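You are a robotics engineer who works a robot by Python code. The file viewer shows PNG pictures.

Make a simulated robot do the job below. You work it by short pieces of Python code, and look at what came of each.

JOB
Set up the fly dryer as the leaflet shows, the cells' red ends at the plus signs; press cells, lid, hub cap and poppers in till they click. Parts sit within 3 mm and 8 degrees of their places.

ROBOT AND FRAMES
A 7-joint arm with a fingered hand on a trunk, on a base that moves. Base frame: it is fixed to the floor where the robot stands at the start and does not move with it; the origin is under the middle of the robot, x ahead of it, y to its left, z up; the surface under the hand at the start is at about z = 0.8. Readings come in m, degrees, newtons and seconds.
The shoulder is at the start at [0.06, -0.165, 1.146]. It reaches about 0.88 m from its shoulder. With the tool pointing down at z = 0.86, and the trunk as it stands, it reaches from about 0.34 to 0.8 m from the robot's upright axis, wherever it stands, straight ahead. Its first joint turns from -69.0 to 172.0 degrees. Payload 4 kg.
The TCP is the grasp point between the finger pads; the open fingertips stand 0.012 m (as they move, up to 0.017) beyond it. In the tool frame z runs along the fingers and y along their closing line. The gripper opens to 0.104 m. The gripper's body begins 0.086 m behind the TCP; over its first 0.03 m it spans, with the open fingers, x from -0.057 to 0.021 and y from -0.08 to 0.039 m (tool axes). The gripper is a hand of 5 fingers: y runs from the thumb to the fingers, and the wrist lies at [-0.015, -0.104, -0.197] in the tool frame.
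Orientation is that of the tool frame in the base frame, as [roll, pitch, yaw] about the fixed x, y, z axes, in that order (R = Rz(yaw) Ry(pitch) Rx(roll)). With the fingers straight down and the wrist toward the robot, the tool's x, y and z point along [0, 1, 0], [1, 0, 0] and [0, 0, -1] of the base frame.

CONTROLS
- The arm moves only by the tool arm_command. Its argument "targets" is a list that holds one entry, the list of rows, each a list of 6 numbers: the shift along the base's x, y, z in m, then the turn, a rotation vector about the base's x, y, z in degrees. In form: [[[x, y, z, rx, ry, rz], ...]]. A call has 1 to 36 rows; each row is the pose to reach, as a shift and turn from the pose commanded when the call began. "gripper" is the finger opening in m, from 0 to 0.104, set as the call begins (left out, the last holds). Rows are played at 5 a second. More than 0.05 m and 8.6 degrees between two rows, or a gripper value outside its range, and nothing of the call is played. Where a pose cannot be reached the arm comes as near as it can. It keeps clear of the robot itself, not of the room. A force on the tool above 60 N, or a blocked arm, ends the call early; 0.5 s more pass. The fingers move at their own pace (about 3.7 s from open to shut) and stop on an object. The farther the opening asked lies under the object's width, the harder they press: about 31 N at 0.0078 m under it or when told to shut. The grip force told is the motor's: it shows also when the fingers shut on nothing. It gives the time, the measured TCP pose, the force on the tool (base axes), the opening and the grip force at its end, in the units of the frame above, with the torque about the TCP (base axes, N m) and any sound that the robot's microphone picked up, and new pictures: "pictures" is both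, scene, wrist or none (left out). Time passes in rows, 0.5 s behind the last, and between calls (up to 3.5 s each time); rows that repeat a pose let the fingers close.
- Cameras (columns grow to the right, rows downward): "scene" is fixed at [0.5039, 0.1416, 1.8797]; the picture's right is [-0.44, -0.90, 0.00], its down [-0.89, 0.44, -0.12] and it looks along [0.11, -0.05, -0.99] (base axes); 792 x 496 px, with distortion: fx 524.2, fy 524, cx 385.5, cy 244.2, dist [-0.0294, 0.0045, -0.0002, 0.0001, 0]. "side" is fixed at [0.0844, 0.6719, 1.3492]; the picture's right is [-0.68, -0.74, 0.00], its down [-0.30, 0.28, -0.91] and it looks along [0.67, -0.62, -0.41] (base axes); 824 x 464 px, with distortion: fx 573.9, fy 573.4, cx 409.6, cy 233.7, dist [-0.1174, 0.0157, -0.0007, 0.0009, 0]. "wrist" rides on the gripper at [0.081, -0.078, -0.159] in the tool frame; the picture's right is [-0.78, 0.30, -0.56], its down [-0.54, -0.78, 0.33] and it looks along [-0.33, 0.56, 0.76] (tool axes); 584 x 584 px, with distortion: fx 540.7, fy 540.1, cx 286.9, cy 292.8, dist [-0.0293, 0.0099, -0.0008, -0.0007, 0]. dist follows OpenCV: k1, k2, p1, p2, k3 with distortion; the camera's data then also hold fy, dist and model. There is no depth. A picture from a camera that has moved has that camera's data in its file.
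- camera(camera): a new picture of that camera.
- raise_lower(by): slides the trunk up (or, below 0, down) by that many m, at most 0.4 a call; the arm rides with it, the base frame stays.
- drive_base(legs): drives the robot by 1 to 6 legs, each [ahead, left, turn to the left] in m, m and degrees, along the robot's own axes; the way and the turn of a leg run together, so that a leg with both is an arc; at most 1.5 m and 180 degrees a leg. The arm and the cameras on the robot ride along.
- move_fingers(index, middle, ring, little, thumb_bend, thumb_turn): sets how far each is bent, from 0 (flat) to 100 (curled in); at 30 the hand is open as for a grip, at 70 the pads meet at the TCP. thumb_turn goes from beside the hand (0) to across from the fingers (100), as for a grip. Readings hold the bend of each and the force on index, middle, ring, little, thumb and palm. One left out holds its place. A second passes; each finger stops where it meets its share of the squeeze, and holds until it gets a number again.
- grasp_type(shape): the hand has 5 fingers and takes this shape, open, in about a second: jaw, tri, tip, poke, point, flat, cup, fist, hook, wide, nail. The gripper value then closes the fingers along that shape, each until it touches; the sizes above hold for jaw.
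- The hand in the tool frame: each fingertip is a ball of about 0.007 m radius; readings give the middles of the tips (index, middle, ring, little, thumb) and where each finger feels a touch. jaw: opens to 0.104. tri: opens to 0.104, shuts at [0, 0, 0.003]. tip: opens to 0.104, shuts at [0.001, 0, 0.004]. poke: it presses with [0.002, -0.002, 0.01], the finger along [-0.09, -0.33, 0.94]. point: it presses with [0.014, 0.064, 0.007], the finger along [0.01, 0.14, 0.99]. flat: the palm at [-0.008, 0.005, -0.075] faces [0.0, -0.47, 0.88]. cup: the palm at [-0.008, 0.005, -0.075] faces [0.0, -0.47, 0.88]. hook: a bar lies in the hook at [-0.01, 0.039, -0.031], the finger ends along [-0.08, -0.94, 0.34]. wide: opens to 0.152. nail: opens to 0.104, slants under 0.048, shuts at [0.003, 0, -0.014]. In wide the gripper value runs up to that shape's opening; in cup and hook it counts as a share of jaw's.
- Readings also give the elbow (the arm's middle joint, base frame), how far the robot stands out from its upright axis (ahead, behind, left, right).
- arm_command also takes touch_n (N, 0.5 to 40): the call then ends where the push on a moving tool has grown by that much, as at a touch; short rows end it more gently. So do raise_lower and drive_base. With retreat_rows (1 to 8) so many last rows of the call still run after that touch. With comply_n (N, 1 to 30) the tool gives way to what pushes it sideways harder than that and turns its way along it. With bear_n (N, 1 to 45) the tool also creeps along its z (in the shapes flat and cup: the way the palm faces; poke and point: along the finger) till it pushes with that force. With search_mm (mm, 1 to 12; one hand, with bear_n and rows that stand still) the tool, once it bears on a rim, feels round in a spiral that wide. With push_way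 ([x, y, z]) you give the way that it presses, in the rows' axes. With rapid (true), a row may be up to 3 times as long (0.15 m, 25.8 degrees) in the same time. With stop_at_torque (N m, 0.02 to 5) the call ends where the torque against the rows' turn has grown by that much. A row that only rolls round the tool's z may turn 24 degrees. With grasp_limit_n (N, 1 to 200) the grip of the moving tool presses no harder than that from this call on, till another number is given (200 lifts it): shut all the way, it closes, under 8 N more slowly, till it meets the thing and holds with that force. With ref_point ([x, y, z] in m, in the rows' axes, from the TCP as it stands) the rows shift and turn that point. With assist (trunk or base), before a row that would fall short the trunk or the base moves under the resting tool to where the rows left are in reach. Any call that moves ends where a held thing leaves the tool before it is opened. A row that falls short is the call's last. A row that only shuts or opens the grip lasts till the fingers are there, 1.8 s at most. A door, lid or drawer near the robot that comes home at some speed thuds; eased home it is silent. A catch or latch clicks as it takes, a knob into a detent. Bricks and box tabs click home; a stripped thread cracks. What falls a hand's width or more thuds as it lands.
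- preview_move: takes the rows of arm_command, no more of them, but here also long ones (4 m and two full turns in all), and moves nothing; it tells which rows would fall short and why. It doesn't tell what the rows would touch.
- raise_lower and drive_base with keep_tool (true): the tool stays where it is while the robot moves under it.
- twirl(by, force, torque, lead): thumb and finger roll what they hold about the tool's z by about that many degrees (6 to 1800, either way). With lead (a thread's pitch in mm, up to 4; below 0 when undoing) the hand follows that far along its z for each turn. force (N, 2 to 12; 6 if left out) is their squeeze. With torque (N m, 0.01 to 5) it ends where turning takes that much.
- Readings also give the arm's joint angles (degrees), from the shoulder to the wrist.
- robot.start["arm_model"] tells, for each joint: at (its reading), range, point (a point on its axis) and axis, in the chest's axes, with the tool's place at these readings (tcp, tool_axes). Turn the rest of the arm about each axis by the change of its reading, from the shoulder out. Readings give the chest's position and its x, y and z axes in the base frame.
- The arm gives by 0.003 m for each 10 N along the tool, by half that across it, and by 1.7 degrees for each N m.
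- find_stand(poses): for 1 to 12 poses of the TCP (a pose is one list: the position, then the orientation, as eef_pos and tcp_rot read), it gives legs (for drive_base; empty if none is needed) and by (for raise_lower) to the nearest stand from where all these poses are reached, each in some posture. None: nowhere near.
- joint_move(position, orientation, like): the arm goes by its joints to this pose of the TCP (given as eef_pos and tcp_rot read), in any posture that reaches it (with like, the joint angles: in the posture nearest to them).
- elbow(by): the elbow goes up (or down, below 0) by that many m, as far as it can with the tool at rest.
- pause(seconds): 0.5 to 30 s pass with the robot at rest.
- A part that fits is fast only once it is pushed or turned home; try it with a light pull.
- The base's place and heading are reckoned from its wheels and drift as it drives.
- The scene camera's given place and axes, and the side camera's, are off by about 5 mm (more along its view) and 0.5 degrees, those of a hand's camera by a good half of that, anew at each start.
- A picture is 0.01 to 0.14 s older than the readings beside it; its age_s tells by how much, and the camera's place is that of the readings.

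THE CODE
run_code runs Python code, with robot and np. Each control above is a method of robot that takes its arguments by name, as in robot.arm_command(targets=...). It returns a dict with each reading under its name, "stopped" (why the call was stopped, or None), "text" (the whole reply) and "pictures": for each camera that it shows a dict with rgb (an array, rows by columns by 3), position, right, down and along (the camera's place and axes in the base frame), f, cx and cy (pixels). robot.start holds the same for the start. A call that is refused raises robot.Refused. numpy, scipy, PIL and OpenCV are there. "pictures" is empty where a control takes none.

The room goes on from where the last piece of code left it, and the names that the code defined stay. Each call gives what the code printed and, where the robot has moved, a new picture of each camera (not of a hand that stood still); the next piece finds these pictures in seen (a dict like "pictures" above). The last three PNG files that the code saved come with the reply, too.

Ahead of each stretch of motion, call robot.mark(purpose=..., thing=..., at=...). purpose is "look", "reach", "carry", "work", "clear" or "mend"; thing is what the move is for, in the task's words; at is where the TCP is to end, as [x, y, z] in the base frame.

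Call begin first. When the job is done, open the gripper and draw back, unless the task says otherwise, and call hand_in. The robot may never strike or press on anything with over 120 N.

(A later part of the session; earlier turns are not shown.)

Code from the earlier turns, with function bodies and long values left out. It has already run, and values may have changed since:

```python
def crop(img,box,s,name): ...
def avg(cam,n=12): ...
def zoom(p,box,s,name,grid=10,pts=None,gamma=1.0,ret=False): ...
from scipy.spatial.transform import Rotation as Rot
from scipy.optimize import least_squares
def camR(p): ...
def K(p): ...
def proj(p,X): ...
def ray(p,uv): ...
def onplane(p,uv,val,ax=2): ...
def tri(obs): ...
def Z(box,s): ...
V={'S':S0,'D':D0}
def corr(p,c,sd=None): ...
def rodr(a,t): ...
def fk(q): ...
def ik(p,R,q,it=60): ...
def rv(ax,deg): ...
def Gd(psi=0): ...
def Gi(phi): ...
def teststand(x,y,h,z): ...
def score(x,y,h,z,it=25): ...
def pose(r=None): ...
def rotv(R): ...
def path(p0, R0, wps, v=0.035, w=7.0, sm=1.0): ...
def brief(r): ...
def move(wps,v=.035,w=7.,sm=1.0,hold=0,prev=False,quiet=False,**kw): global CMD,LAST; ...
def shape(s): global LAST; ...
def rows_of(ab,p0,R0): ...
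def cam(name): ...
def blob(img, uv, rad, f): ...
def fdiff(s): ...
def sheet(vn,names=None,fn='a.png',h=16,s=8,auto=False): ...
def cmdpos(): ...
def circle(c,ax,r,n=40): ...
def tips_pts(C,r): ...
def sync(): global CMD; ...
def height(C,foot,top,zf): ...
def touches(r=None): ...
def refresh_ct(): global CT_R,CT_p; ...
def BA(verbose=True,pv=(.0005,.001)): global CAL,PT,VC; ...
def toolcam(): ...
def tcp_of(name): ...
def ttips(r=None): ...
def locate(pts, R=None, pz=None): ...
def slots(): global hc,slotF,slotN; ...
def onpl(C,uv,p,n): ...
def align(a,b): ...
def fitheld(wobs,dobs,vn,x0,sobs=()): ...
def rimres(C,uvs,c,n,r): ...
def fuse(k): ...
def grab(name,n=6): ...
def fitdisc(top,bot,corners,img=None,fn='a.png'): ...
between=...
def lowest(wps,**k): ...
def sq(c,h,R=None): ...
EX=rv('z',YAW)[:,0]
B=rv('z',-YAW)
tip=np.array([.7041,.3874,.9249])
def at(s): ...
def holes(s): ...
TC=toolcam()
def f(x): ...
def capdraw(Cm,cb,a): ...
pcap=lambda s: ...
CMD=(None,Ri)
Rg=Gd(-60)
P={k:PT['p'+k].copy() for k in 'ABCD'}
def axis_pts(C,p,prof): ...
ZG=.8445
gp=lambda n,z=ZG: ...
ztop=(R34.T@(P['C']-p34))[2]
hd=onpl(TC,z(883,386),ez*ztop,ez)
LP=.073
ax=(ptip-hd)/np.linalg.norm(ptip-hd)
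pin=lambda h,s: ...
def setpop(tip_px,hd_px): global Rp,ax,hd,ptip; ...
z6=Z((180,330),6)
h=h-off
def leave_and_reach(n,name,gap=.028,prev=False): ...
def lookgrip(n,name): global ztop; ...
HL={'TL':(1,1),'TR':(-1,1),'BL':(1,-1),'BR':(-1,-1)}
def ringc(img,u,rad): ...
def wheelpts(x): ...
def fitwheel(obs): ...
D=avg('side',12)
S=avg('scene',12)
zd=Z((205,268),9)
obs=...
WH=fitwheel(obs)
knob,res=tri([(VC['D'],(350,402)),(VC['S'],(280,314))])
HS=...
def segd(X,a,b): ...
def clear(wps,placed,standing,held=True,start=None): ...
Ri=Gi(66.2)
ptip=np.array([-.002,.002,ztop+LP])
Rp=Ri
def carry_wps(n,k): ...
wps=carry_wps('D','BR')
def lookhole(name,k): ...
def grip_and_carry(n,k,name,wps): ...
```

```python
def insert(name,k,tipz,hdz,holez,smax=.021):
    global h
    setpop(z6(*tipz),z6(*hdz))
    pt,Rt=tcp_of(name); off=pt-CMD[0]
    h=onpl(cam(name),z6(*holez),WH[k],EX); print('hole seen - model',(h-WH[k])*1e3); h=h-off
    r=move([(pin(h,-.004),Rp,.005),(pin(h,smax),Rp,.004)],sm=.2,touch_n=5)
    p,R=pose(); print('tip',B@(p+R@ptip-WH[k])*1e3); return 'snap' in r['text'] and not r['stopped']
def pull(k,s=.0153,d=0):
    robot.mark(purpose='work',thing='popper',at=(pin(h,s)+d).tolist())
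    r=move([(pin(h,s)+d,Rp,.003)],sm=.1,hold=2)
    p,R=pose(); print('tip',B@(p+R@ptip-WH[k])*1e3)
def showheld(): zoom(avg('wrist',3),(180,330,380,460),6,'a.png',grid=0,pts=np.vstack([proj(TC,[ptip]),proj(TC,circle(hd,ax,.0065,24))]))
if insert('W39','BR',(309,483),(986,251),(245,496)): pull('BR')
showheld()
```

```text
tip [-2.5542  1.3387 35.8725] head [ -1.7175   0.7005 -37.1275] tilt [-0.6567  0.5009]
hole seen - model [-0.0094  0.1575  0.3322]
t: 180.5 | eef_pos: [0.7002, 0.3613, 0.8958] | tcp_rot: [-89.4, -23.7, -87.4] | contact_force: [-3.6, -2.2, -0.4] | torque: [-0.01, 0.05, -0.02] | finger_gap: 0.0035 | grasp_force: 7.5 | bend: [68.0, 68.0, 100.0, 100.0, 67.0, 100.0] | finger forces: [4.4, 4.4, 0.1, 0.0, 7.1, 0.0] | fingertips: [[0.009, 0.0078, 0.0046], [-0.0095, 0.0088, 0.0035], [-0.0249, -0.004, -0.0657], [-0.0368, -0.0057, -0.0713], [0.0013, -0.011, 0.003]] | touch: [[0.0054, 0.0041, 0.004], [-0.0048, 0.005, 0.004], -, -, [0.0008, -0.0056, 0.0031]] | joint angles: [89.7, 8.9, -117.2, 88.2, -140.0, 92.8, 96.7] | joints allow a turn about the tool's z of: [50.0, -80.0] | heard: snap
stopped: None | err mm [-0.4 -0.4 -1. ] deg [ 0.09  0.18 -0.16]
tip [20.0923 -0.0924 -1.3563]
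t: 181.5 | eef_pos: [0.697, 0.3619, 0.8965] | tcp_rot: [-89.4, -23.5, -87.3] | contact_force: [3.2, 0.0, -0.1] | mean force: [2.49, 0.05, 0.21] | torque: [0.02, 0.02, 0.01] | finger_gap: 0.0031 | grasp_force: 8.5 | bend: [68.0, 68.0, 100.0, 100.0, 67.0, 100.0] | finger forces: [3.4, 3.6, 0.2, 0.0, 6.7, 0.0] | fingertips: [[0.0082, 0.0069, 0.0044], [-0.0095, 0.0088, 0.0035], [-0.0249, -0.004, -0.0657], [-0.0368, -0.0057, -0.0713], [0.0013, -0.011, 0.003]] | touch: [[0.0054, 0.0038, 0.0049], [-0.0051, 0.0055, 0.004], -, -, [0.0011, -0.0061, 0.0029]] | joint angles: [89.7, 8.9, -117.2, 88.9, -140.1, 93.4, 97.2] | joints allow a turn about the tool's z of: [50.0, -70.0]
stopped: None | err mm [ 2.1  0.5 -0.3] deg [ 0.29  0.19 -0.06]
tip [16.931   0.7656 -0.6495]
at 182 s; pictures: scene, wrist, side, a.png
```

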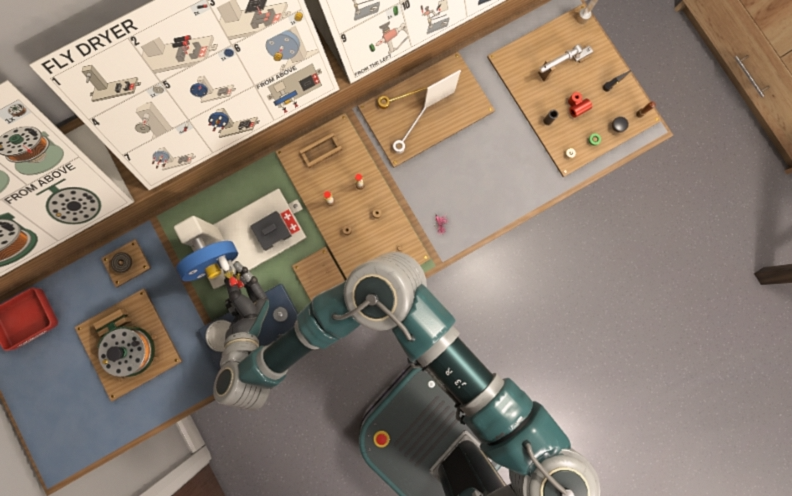

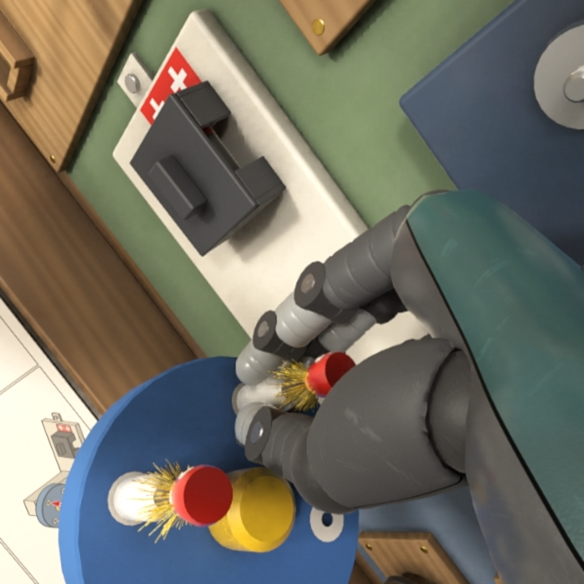

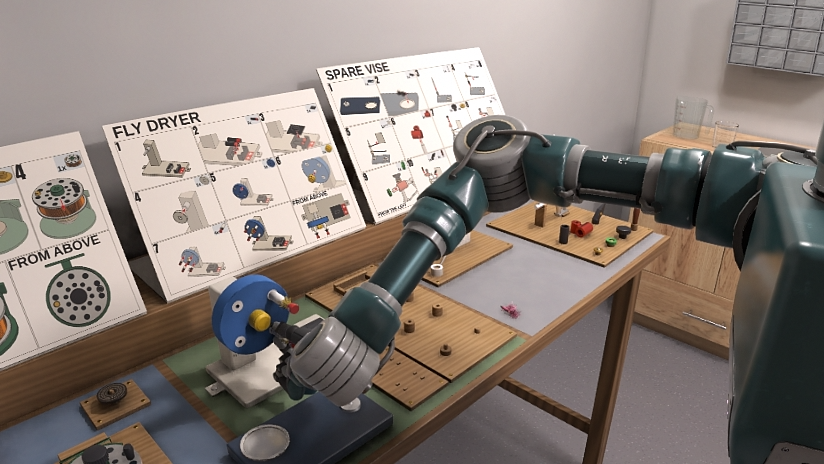

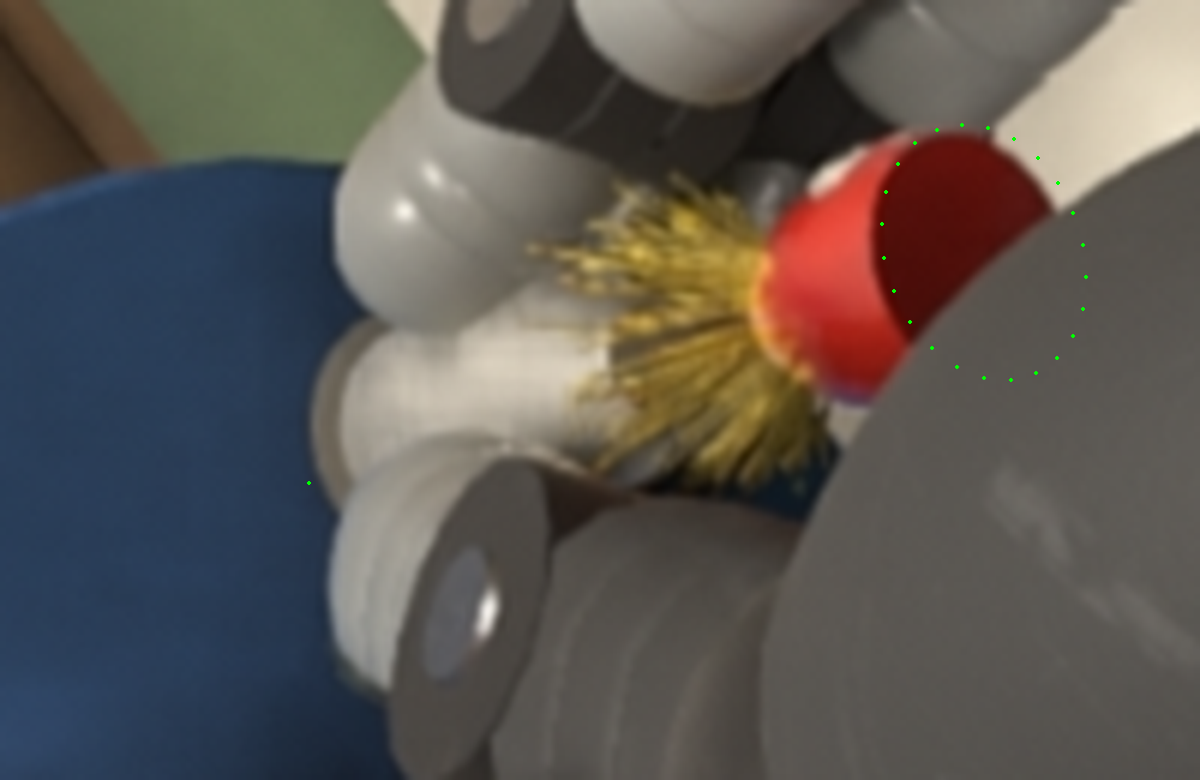

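```python
def leave_wps(n):
    back=CMD[0]-.072*EX
    return [(back,Rp,.018),(np.array([.622,.27,max(back[2],.935)]),between(Rg,Rp,.6),.035),(gp(n,.945)+[-.03,.03,0],between(Rg,Rp,.06)),(gp(n,.93),Rg,.02),(gp(n),Rg,.013)]
def leave_and_reach(n,name,wps,gap0,gap):
    robot.mark(purpose='clear',thing='popper',at=wps[0][0].tolist())
    r=move([(CMD[0],None)],sm=.1,hold=1,gripper=gap0,quiet=True); print(r['finger_gap'],r['finger forces'],r['fingertips'])
    if not(max(r['finger forces'])<1 and r['finger_gap']>gap0-.003): print('not free'); return
    robot.mark(purpose='reach',thing='popper',at=gp(n).tolist())
    r=move(wps,**({'gripper':gap} if gap!=gap0 else {}))
    lookgrip(n,name)
wps=leave_wps('A'); clear(wps,['TR'],'B',held=False); move(wps,prev=True)
```

```text
{'TR': (17, 2), 'B': (21, 10), 'knob': (16, 10), 'hub': (9, 0)} low z at end 0.8325
32 rows; every row is in reach
fingertips at the last pose, as now bent (base frame): [[0.762, 0.14, 0.84], [0.748, 0.128, 0.84], [0.727, 0.131, 0.91], [0.717, 0.125, 0.915], [0.745, 0.151, 0.841]]
at 182 s; pictures: scene, wrist, side
```

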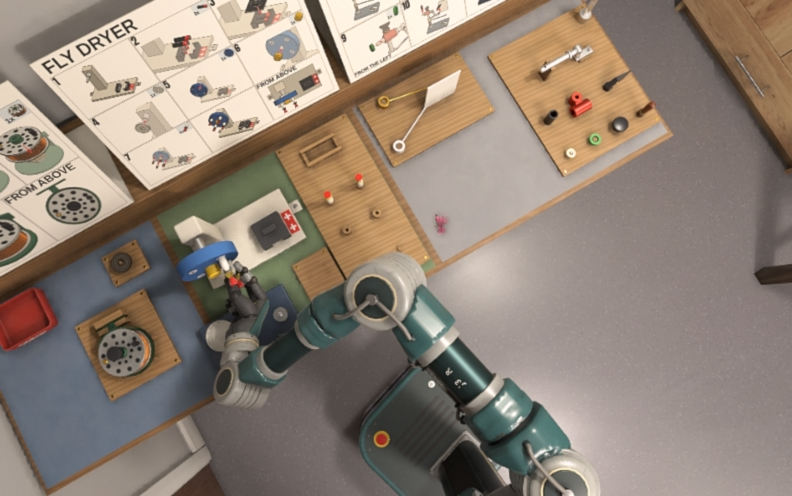

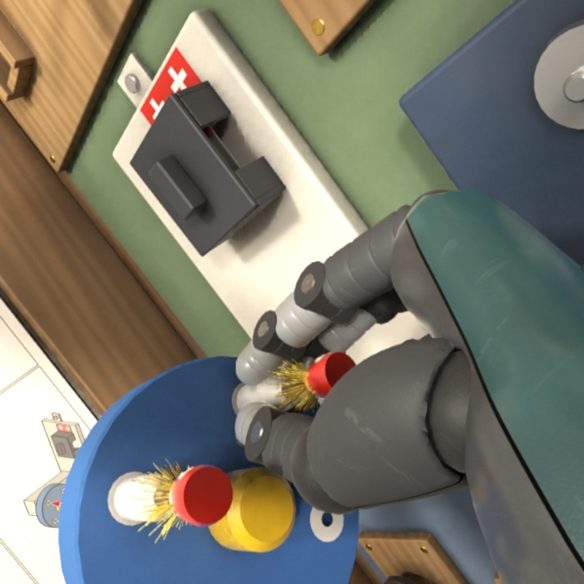

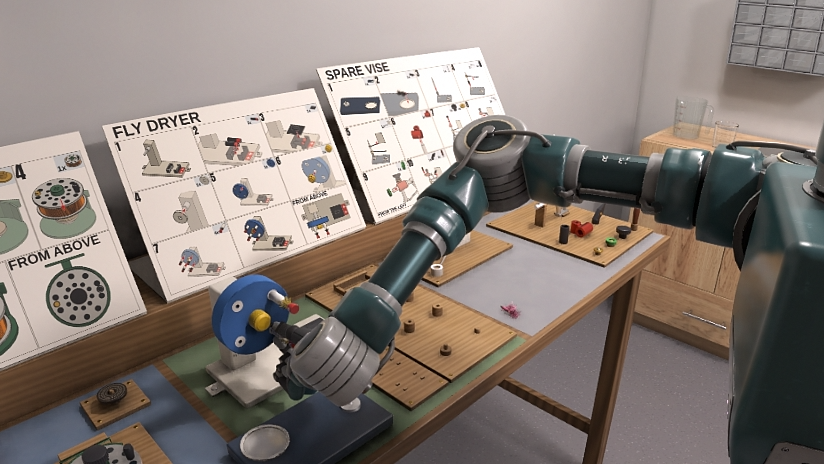

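```python
leave_and_reach('A','W40',wps,.014,.021)
```

```text
stopped: None | err mm [-1.   0.3  0.1] deg [ 0.29  0.19 -0.06]
0.0137 [0.1, 0.0, 0.0, 0.0, 0.0, 0.0] [[0.0087, 0.0138, 0.0042], [-0.0083, 0.0139, 0.004], [-0.0247, -0.0067, -0.0578], [-0.036, -0.0089, -0.0628], [0.0009, -0.0157, 0.0032]]
t: 190.0 | eef_pos: [0.75, 0.1417, 0.8444] | tcp_rot: [-179.9, 0.2, 33.4] | contact_force: [0.0, -0.2, -0.4] | torque: [0.0, -0.02, 0.0] | finger_gap: 0.0194 | grasp_force: 0.1 | bend: [61.0, 62.0, 95.0, 96.0, 62.0, 100.0] | finger forces: [0.0, 0.0, 0.1, 0.1, 0.0, 0.1] | fingertips: [[0.0095, 0.0177, 0.0039], [-0.0078, 0.0171, 0.0041], [-0.0251, -0.0067, -0.0556], [-0.0372, -0.0079, -0.0617], [-0.0001, -0.018, 0.0034]] | joint angles: [99.9, 33.8, -124.2, 81.5, -108.3, 84.4, -51.8] | joints allow a turn about the tool's z of: [80.0, -90.0]
stopped: None | err mm [-0.4  1.3 -0.1] deg [-0.03  0.22 -0.  ]
axis in tool [-0.0002  0.0017  0.0033]
at 190 s; pictures: scene, wrist, side, a.png, b.png
```

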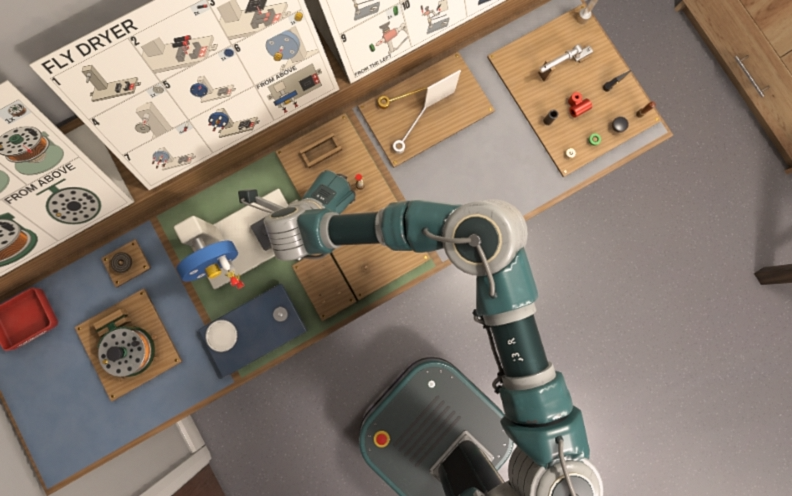

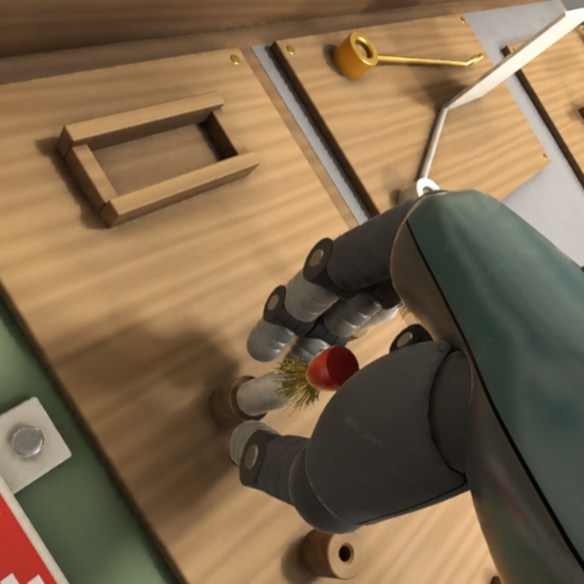

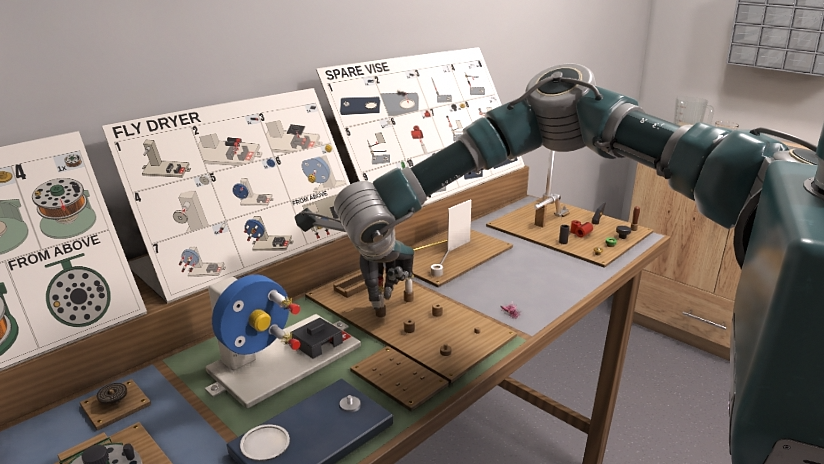

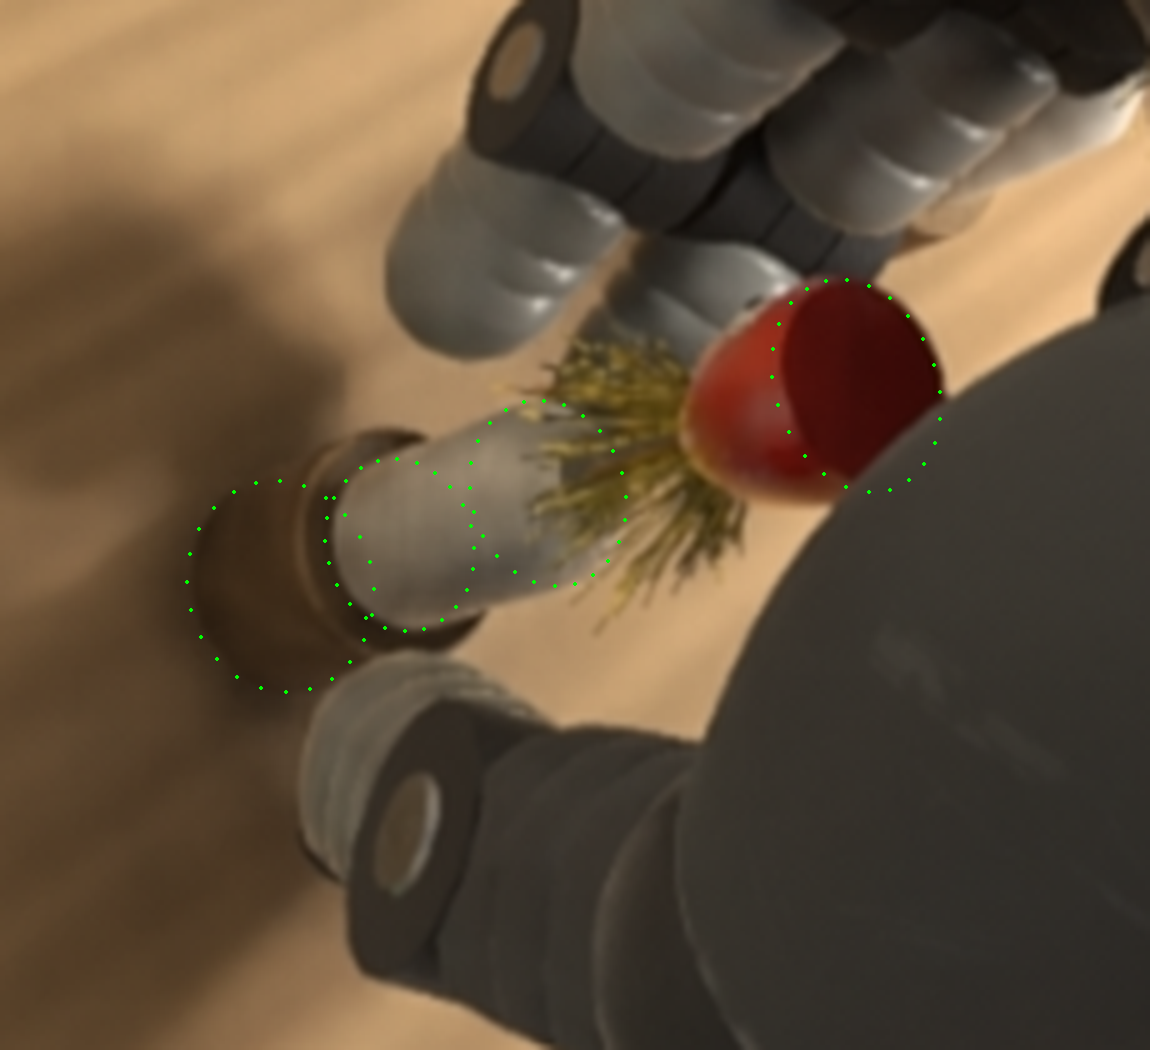

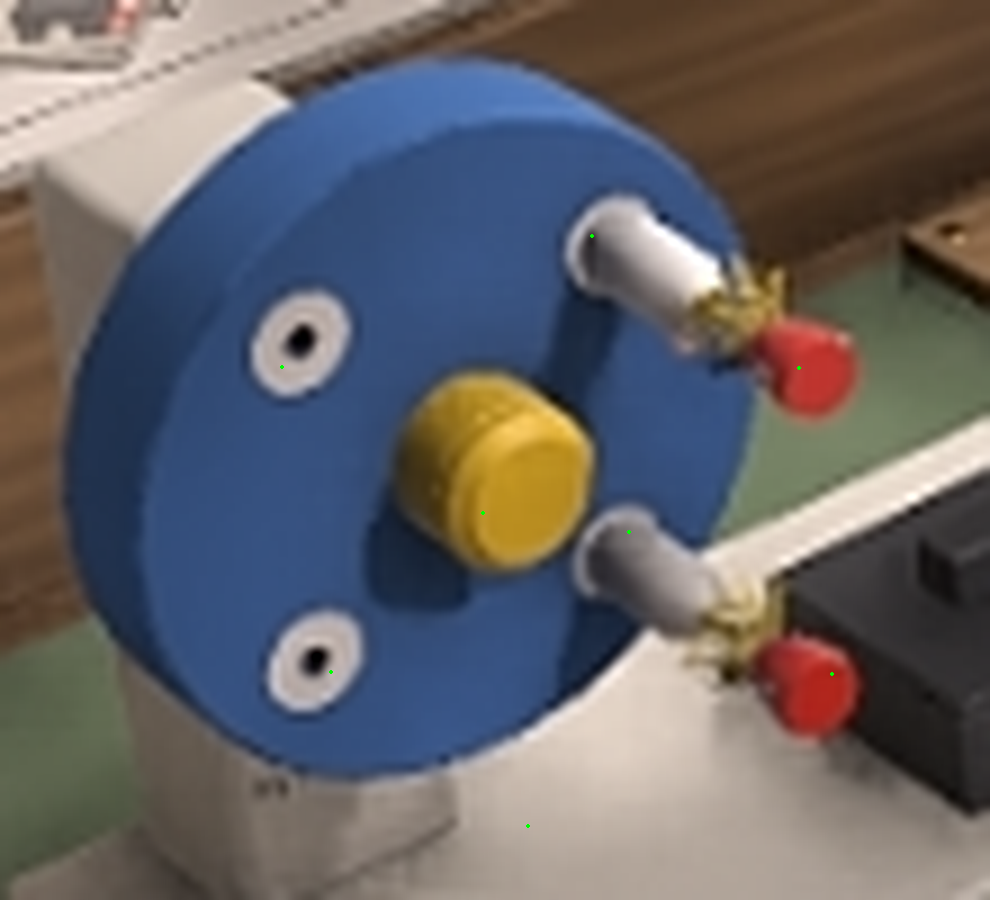

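```python
D=avg('side',12)
obs=[(VC['D'],k,ringc(D,zd(*u),3),.25) for k,u in(('TL',(300,342)),('BL',(316,660)))]+[(VC['D'],'TRh',zd(815,375),.4),(VC['D'],'BRh',zd(817,693),.4)]
WH=fitwheel(obs)
ptip=np.array([-.0022,.0017,ztop+LP]); Rp=Ri
def carry_wps(n,k):
    zz=max(.925,WH[k][2])
    return [(gp(n,ZG+.024),Rg,.008),(gp(n,ZG+.055),Rg,.018),(gp(n,.925)+[-.04,.035,0],between(Rg,Rp,.13),.03),(np.array([.603,.29,zz]),between(Rg,Rp,.65)),(pin(WH[k],-.082),Rp),(pin(WH[k],-.010),Rp,.016)]
wps=carry_wps('A','TL'); clear(wps,['TR','BR'],'B'); lowest(wps); move(wps,prev=True)
move(wps+[(pin(WH['TL'],.021),Rp)],prev=True)
```

```text
wheel shift mm [ 0.1 -0.3  0.1] rot deg [ 6.3  0.6 -0.1] res [-1.1 -0.2 -0.3  0.   0.9  0.1  1.1  0.7]
{'TR': (22, 5), 'BR': (36, 6), 'B': (21, 10), 'knob': (80, 10), 'hub': (22, 20)} low z at end 0.9077276804158941
lowest z of wrist, cam, knuckles.. [1.0437 1.0057 0.8767 0.8867 0.8972 0.9567 0.9567] max x [0.6806 0.7751 0.7295 0.7974 0.724  0.7231 0.6579]
29 rows; every row is in reach
fingertips at the last pose, as now bent (base frame): [[0.673, 0.393, 0.944], [0.672, 0.409, 0.938], [0.611, 0.43, 0.953], [0.604, 0.441, 0.949], [0.671, 0.416, 0.973]]
30 rows; every row is in reach
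fingertips at the last pose, as now bent (base frame): [[0.704, 0.395, 0.944], [0.703, 0.411, 0.938], [0.642, 0.432, 0.953], [0.635, 0.443, 0.949], [0.702, 0.417, 0.973]]
at 190 s; pictures: scene, wrist, side
```

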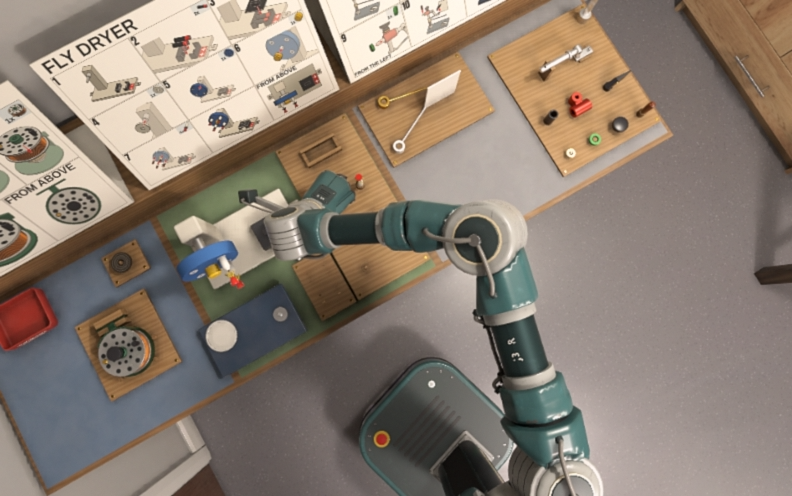

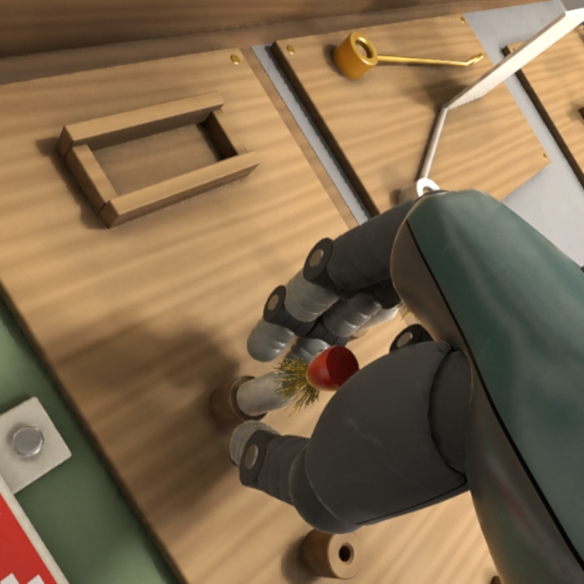

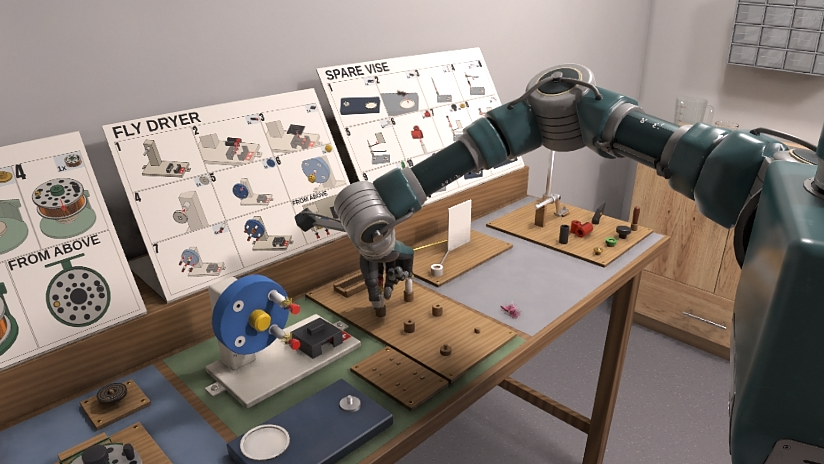

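```python
grip_and_carry('A','TL','W41',wps)
```

```text
stopped: None | err mm [-0.4  0.5 -1.8] deg [-0.03  0.22 -0.  ]
0.0062 [2.5, 2.8, 0.0, 0.0, 5.3, 0.0] [[0.0094, 0.008, 0.0036], [-0.0092, 0.0091, 0.0038], [-0.0244, -0.0062, -0.0635], [-0.0369, -0.0064, -0.068], [0.0002, -0.0112, 0.0016]]
t: 198.0 | eef_pos: [0.6689, 0.4068, 0.9574] | tcp_rot: [-90.4, -23.8, -86.3] | contact_force: [-0.2, 0.5, -0.5] | torque: [-0.02, 0.02, 0.0] | finger_gap: 0.005 | grasp_force: 8.5 | bend: [69.0, 69.0, 100.0, 100.0, 67.0, 100.0] | finger forces: [3.5, 3.7, 0.0, 0.0, 6.4, 0.1] | fingertips: [[0.0094, 0.008, 0.0036], [-0.0089, 0.0085, 0.0041], [-0.0263, -0.0046, -0.0656], [-0.0372, -0.0054, -0.0702], [0.0005, -0.011, 0.003]] | touch: [[0.0058, 0.0052, 0.0038], [-0.0053, 0.0054, 0.0036], -, -, [0.0004, -0.0043, 0.0028]] | joint angles: [94.0, 3.7, -111.1, 88.2, -134.0, 98.9, 93.2] | joints allow a turn about the tool's z of: [60.0, -70.0]
stopped: None | err mm [ 0.9 -0.8  0.2] deg [-0.02  0.37  0.14]
zoom px: hole [[244. 501.]] tip [[306. 476.]] head [[986. 251.]] tip-hole [-9.2112 -0.2465 -0.1118] pt-CMD [ 0.8188 -0.2594  0.0435]
at 198 s; pictures: scene, wrist, side, a.png, b.png
```

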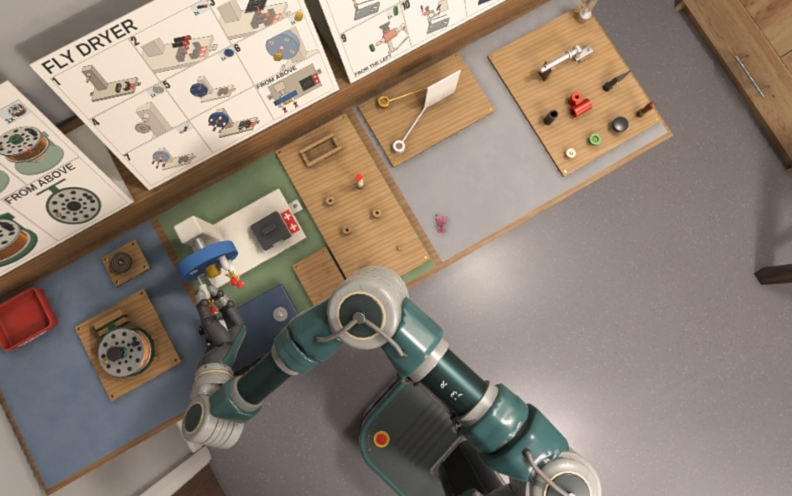

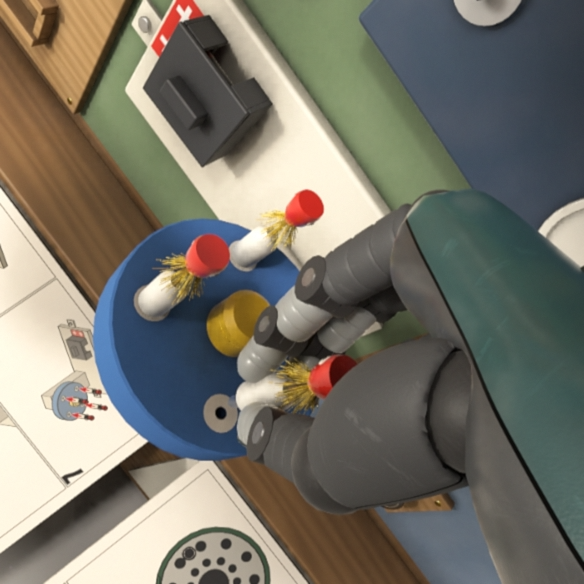

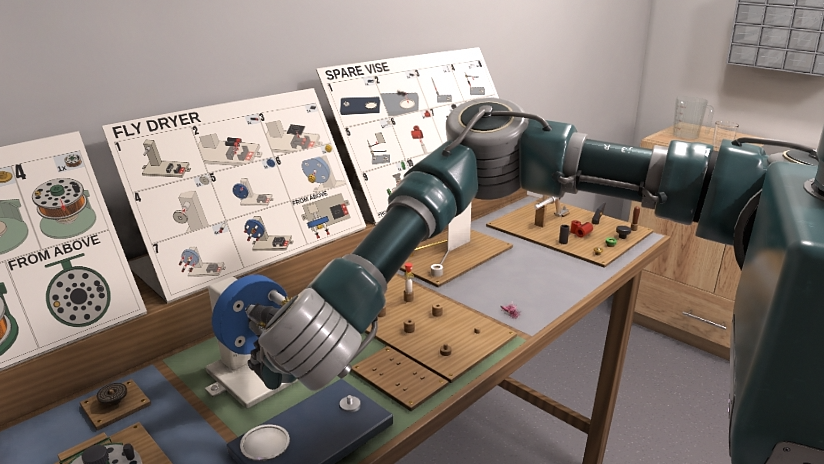

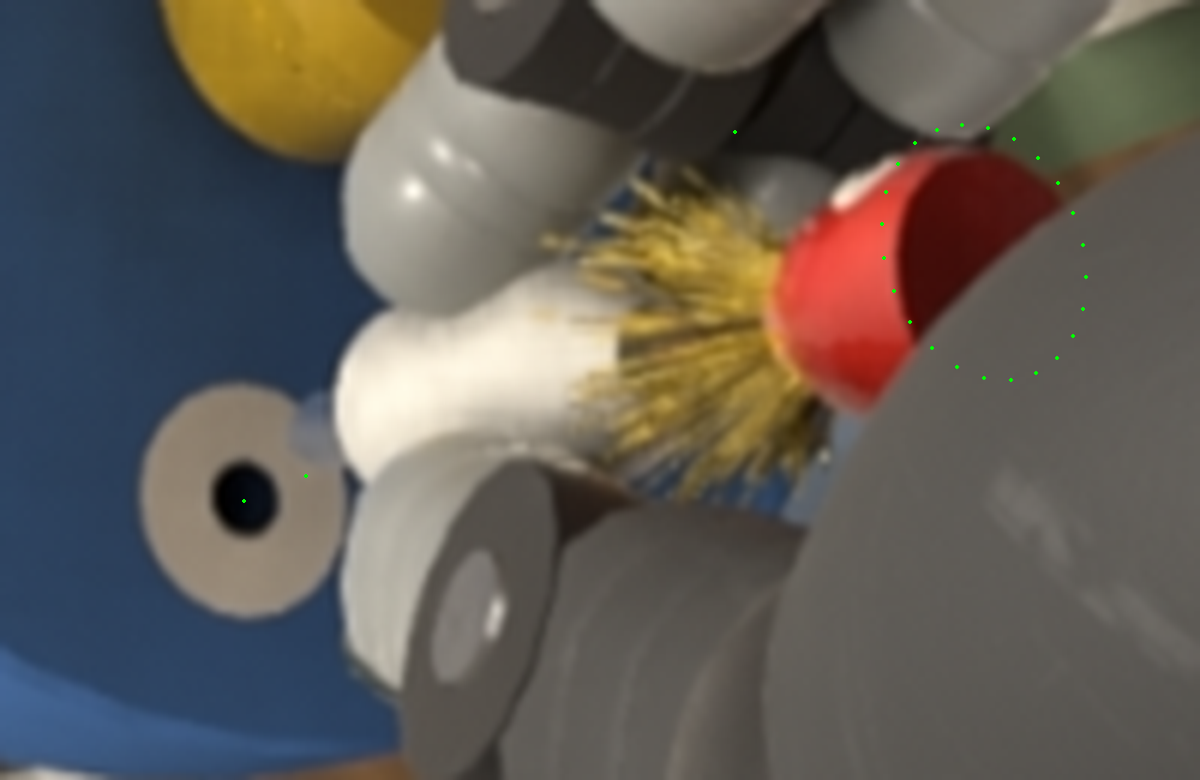

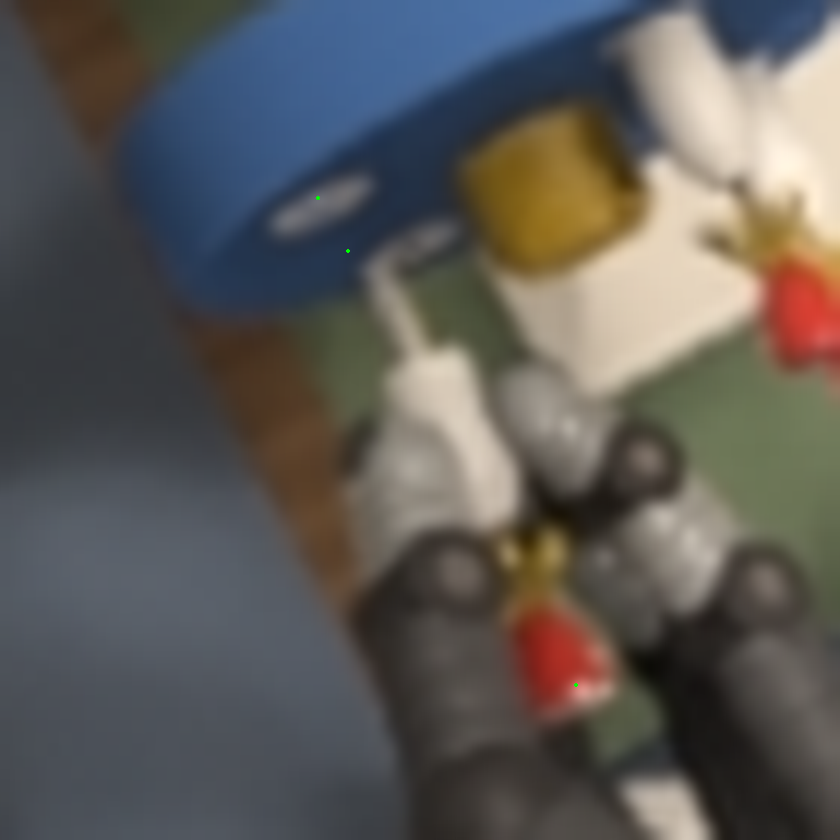

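```python
if insert('W41','TL',(288,436),(1001,276),(245,498)): pull('TL')
showheld()
```

```text
tip [ 0.1051  3.5333 35.9564] head [ -3.0315   0.0037 -37.0436] tilt [2.4567 2.7645]
hole seen - model [ 0.0069 -0.1156 -0.2318]
t: 200.1 | eef_pos: [0.6977, 0.41, 0.9557] | tcp_rot: [-88.5, -23.9, -84.0] | contact_force: [-2.6, 0.0, -2.2] | torque: [-0.01, 0.05, -0.05] | finger_gap: 0.0067 | grasp_force: 8.0 | bend: [69.0, 69.0, 100.0, 100.0, 66.0, 100.0] | finger forces: [3.9, 5.7, 0.0, 0.0, 6.9, 0.0] | fingertips: [[0.0094, 0.008, 0.0036], [-0.0089, 0.0085, 0.0041], [-0.0263, -0.0046, -0.0656], [-0.0372, -0.0054, -0.0702], [0.0003, -0.0109, 0.0013]] | touch: [[0.0057, 0.0047, 0.0037], [-0.0054, 0.006, 0.0049], -, -, [0.0005, -0.0049, 0.0013]] | joint angles: [94.0, 5.1, -112.8, 85.9, -137.4, 93.4, 90.1] | joints allow a turn about the tool's z of: [60.0, -80.0] | heard: snap
stopped: None | err mm [-0.3 -0.3 -1. ] deg [-0.08  0.16 -0.16]
tip [19.8937 -0.1667 -1.4098]
t: 201.4 | eef_pos: [0.6951, 0.4102, 0.9568] | tcp_rot: [-88.4, -24.0, -84.0] | contact_force: [4.4, 1.5, -1.2] | mean force: [4.3, 0.65, -2.04] | torque: [0.02, 0.02, 0.01] | finger_gap: 0.0064 | grasp_force: 8.5 | bend: [68.0, 68.0, 100.0, 100.0, 67.0, 100.0] | finger forces: [3.4, 4.5, 0.0, 0.0, 5.6, 0.1] | fingertips: [[0.0084, 0.0095, 0.0044], [-0.0094, 0.009, 0.0042], [-0.0263, -0.0046, -0.0656], [-0.0372, -0.0054, -0.0702], [0.0003, -0.0109, 0.0013]] | touch: [[0.0056, 0.0041, 0.004], [-0.0055, 0.0061, 0.0041], -, -, [0.0001, -0.0048, 0.0024]] | joint angles: [94.1, 5.1, -112.8, 86.6, -137.5, 94.2, 90.7] | joints allow a turn about the tool's z of: [60.0, -80.0]
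stopped: None | err mm [2.8 0.3 0.1] deg [-0.17  0.06 -0.12]
tip [17.3137  0.2088 -0.2504]
at 201 s; pictures: scene, wrist, side, a.png
```

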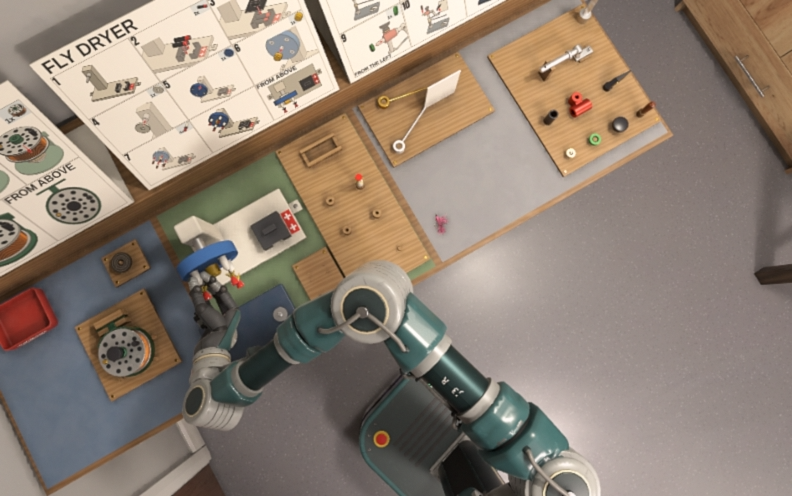

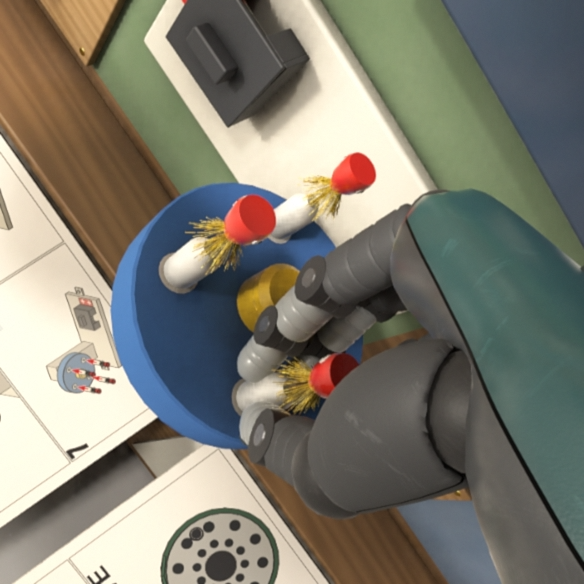

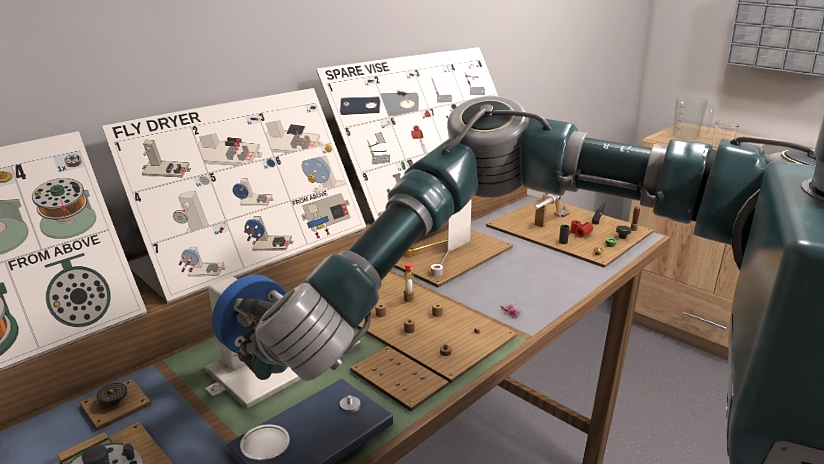

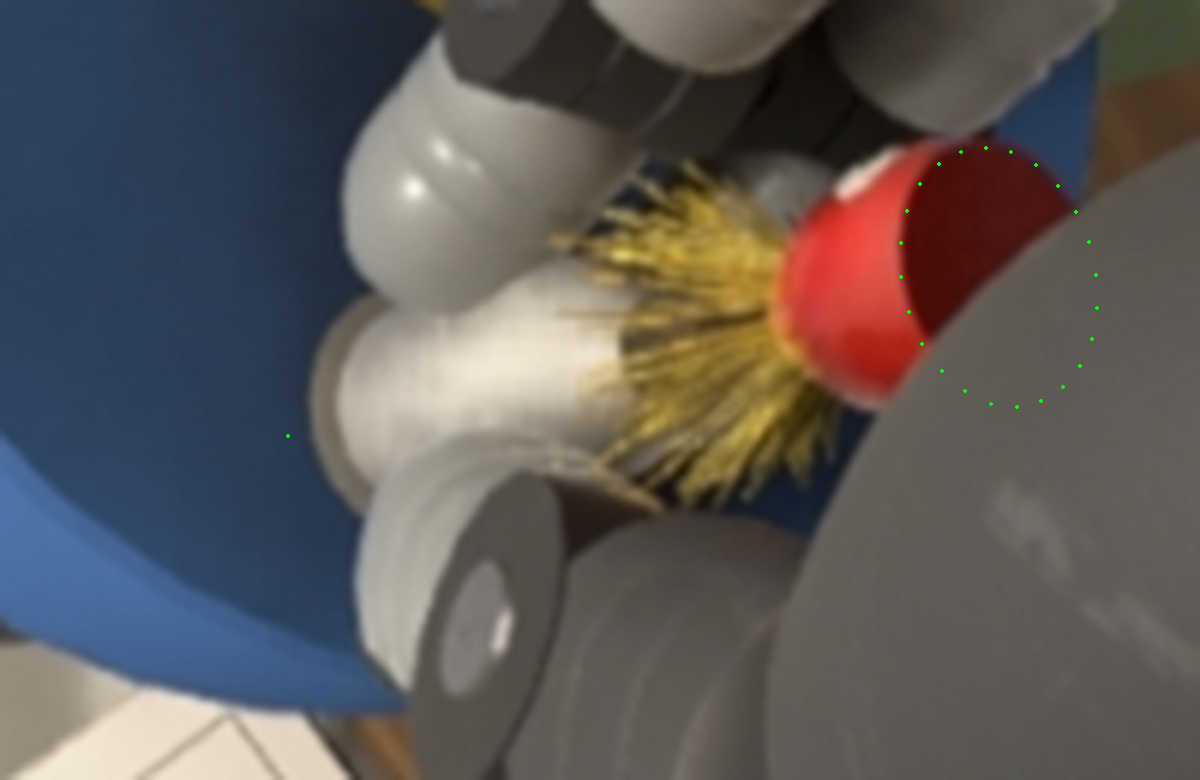

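```python
wps=leave_wps('B'); wps[0]=(CMD[0]-.078*EX,Rp,.018); wps[1]=(np.array([.62,.29,.955]),between(Rg,Rp,.62),.035)
clear(wps,['TR','BR'],'',held=False); lowest(wps); move(wps,prev=True)
```

```text
{'TR': (17, 6), 'BR': (26, 6), 'knob': (77, 10), 'hub': (11, 5)} low z at end 0.8325
lowest z of wrist, cam, knuckles.. [1.0405 1.0035 0.8745 0.8845 0.8943 0.9545 0.9545] max x [0.6848 0.7792 0.7336 0.8015 0.7281 0.7272 0.6621]
32 rows; every row is in reach
fingertips at the last pose, as now bent (base frame): [[0.767, 0.069, 0.84], [0.752, 0.059, 0.84], [0.73, 0.061, 0.909], [0.721, 0.055, 0.914], [0.749, 0.08, 0.842]]
at 201 s; pictures: scene, wrist, side
```

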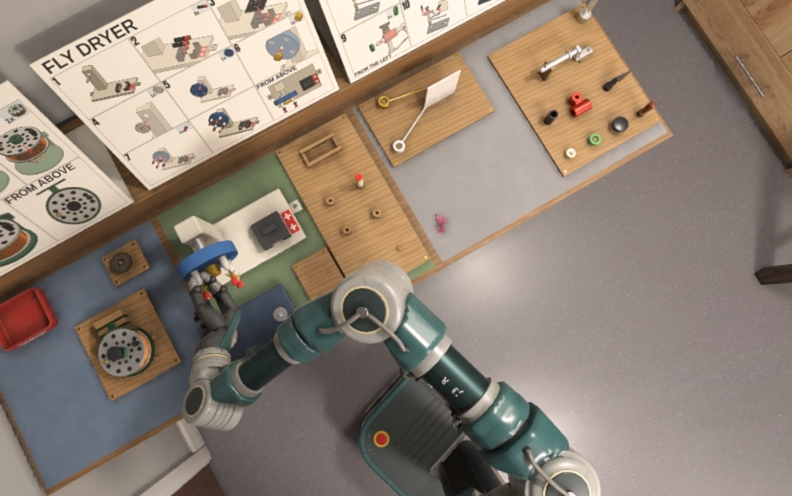

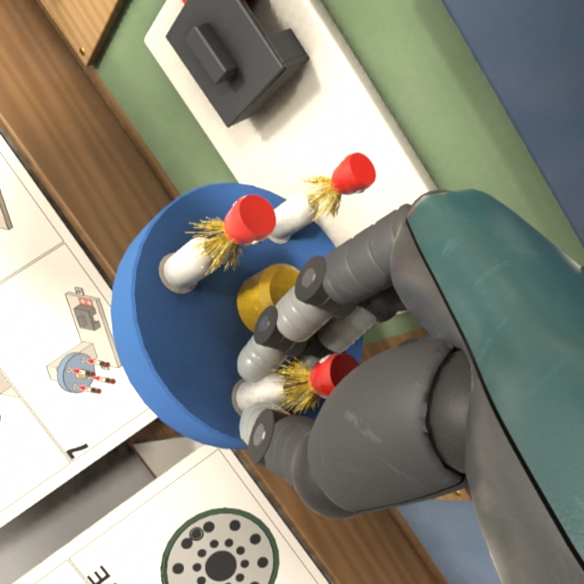

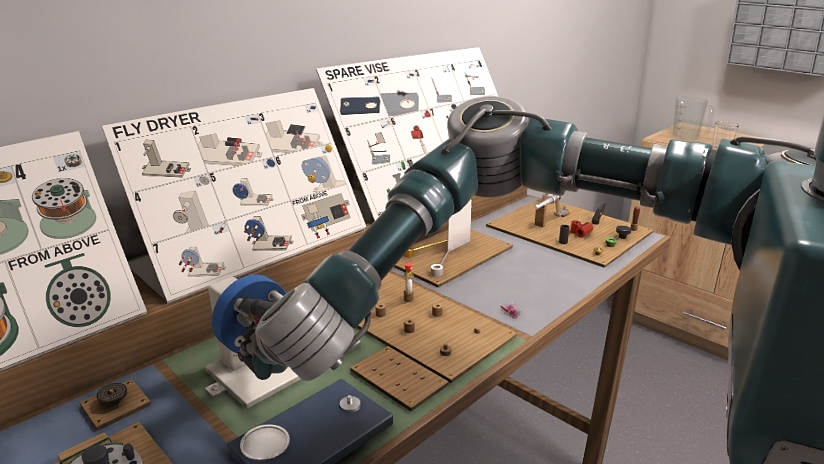

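```python
leave_and_reach('B','W42',wps,.015,.021)
```

```text
stopped: None | err mm [ 1.5  0.6 -0.3] deg [-0.17  0.06 -0.02]
0.012 [0.0, 0.1, 0.0, 0.0, 0.0, 0.0] [[0.0082, 0.014, 0.0043], [-0.0092, 0.0147, 0.0037], [-0.0254, -0.0052, -0.0567], [-0.0371, -0.0083, -0.0642], [0.0002, -0.0146, 0.0038]]
not free
at 204 s; pictures: scene, wrist, side
```

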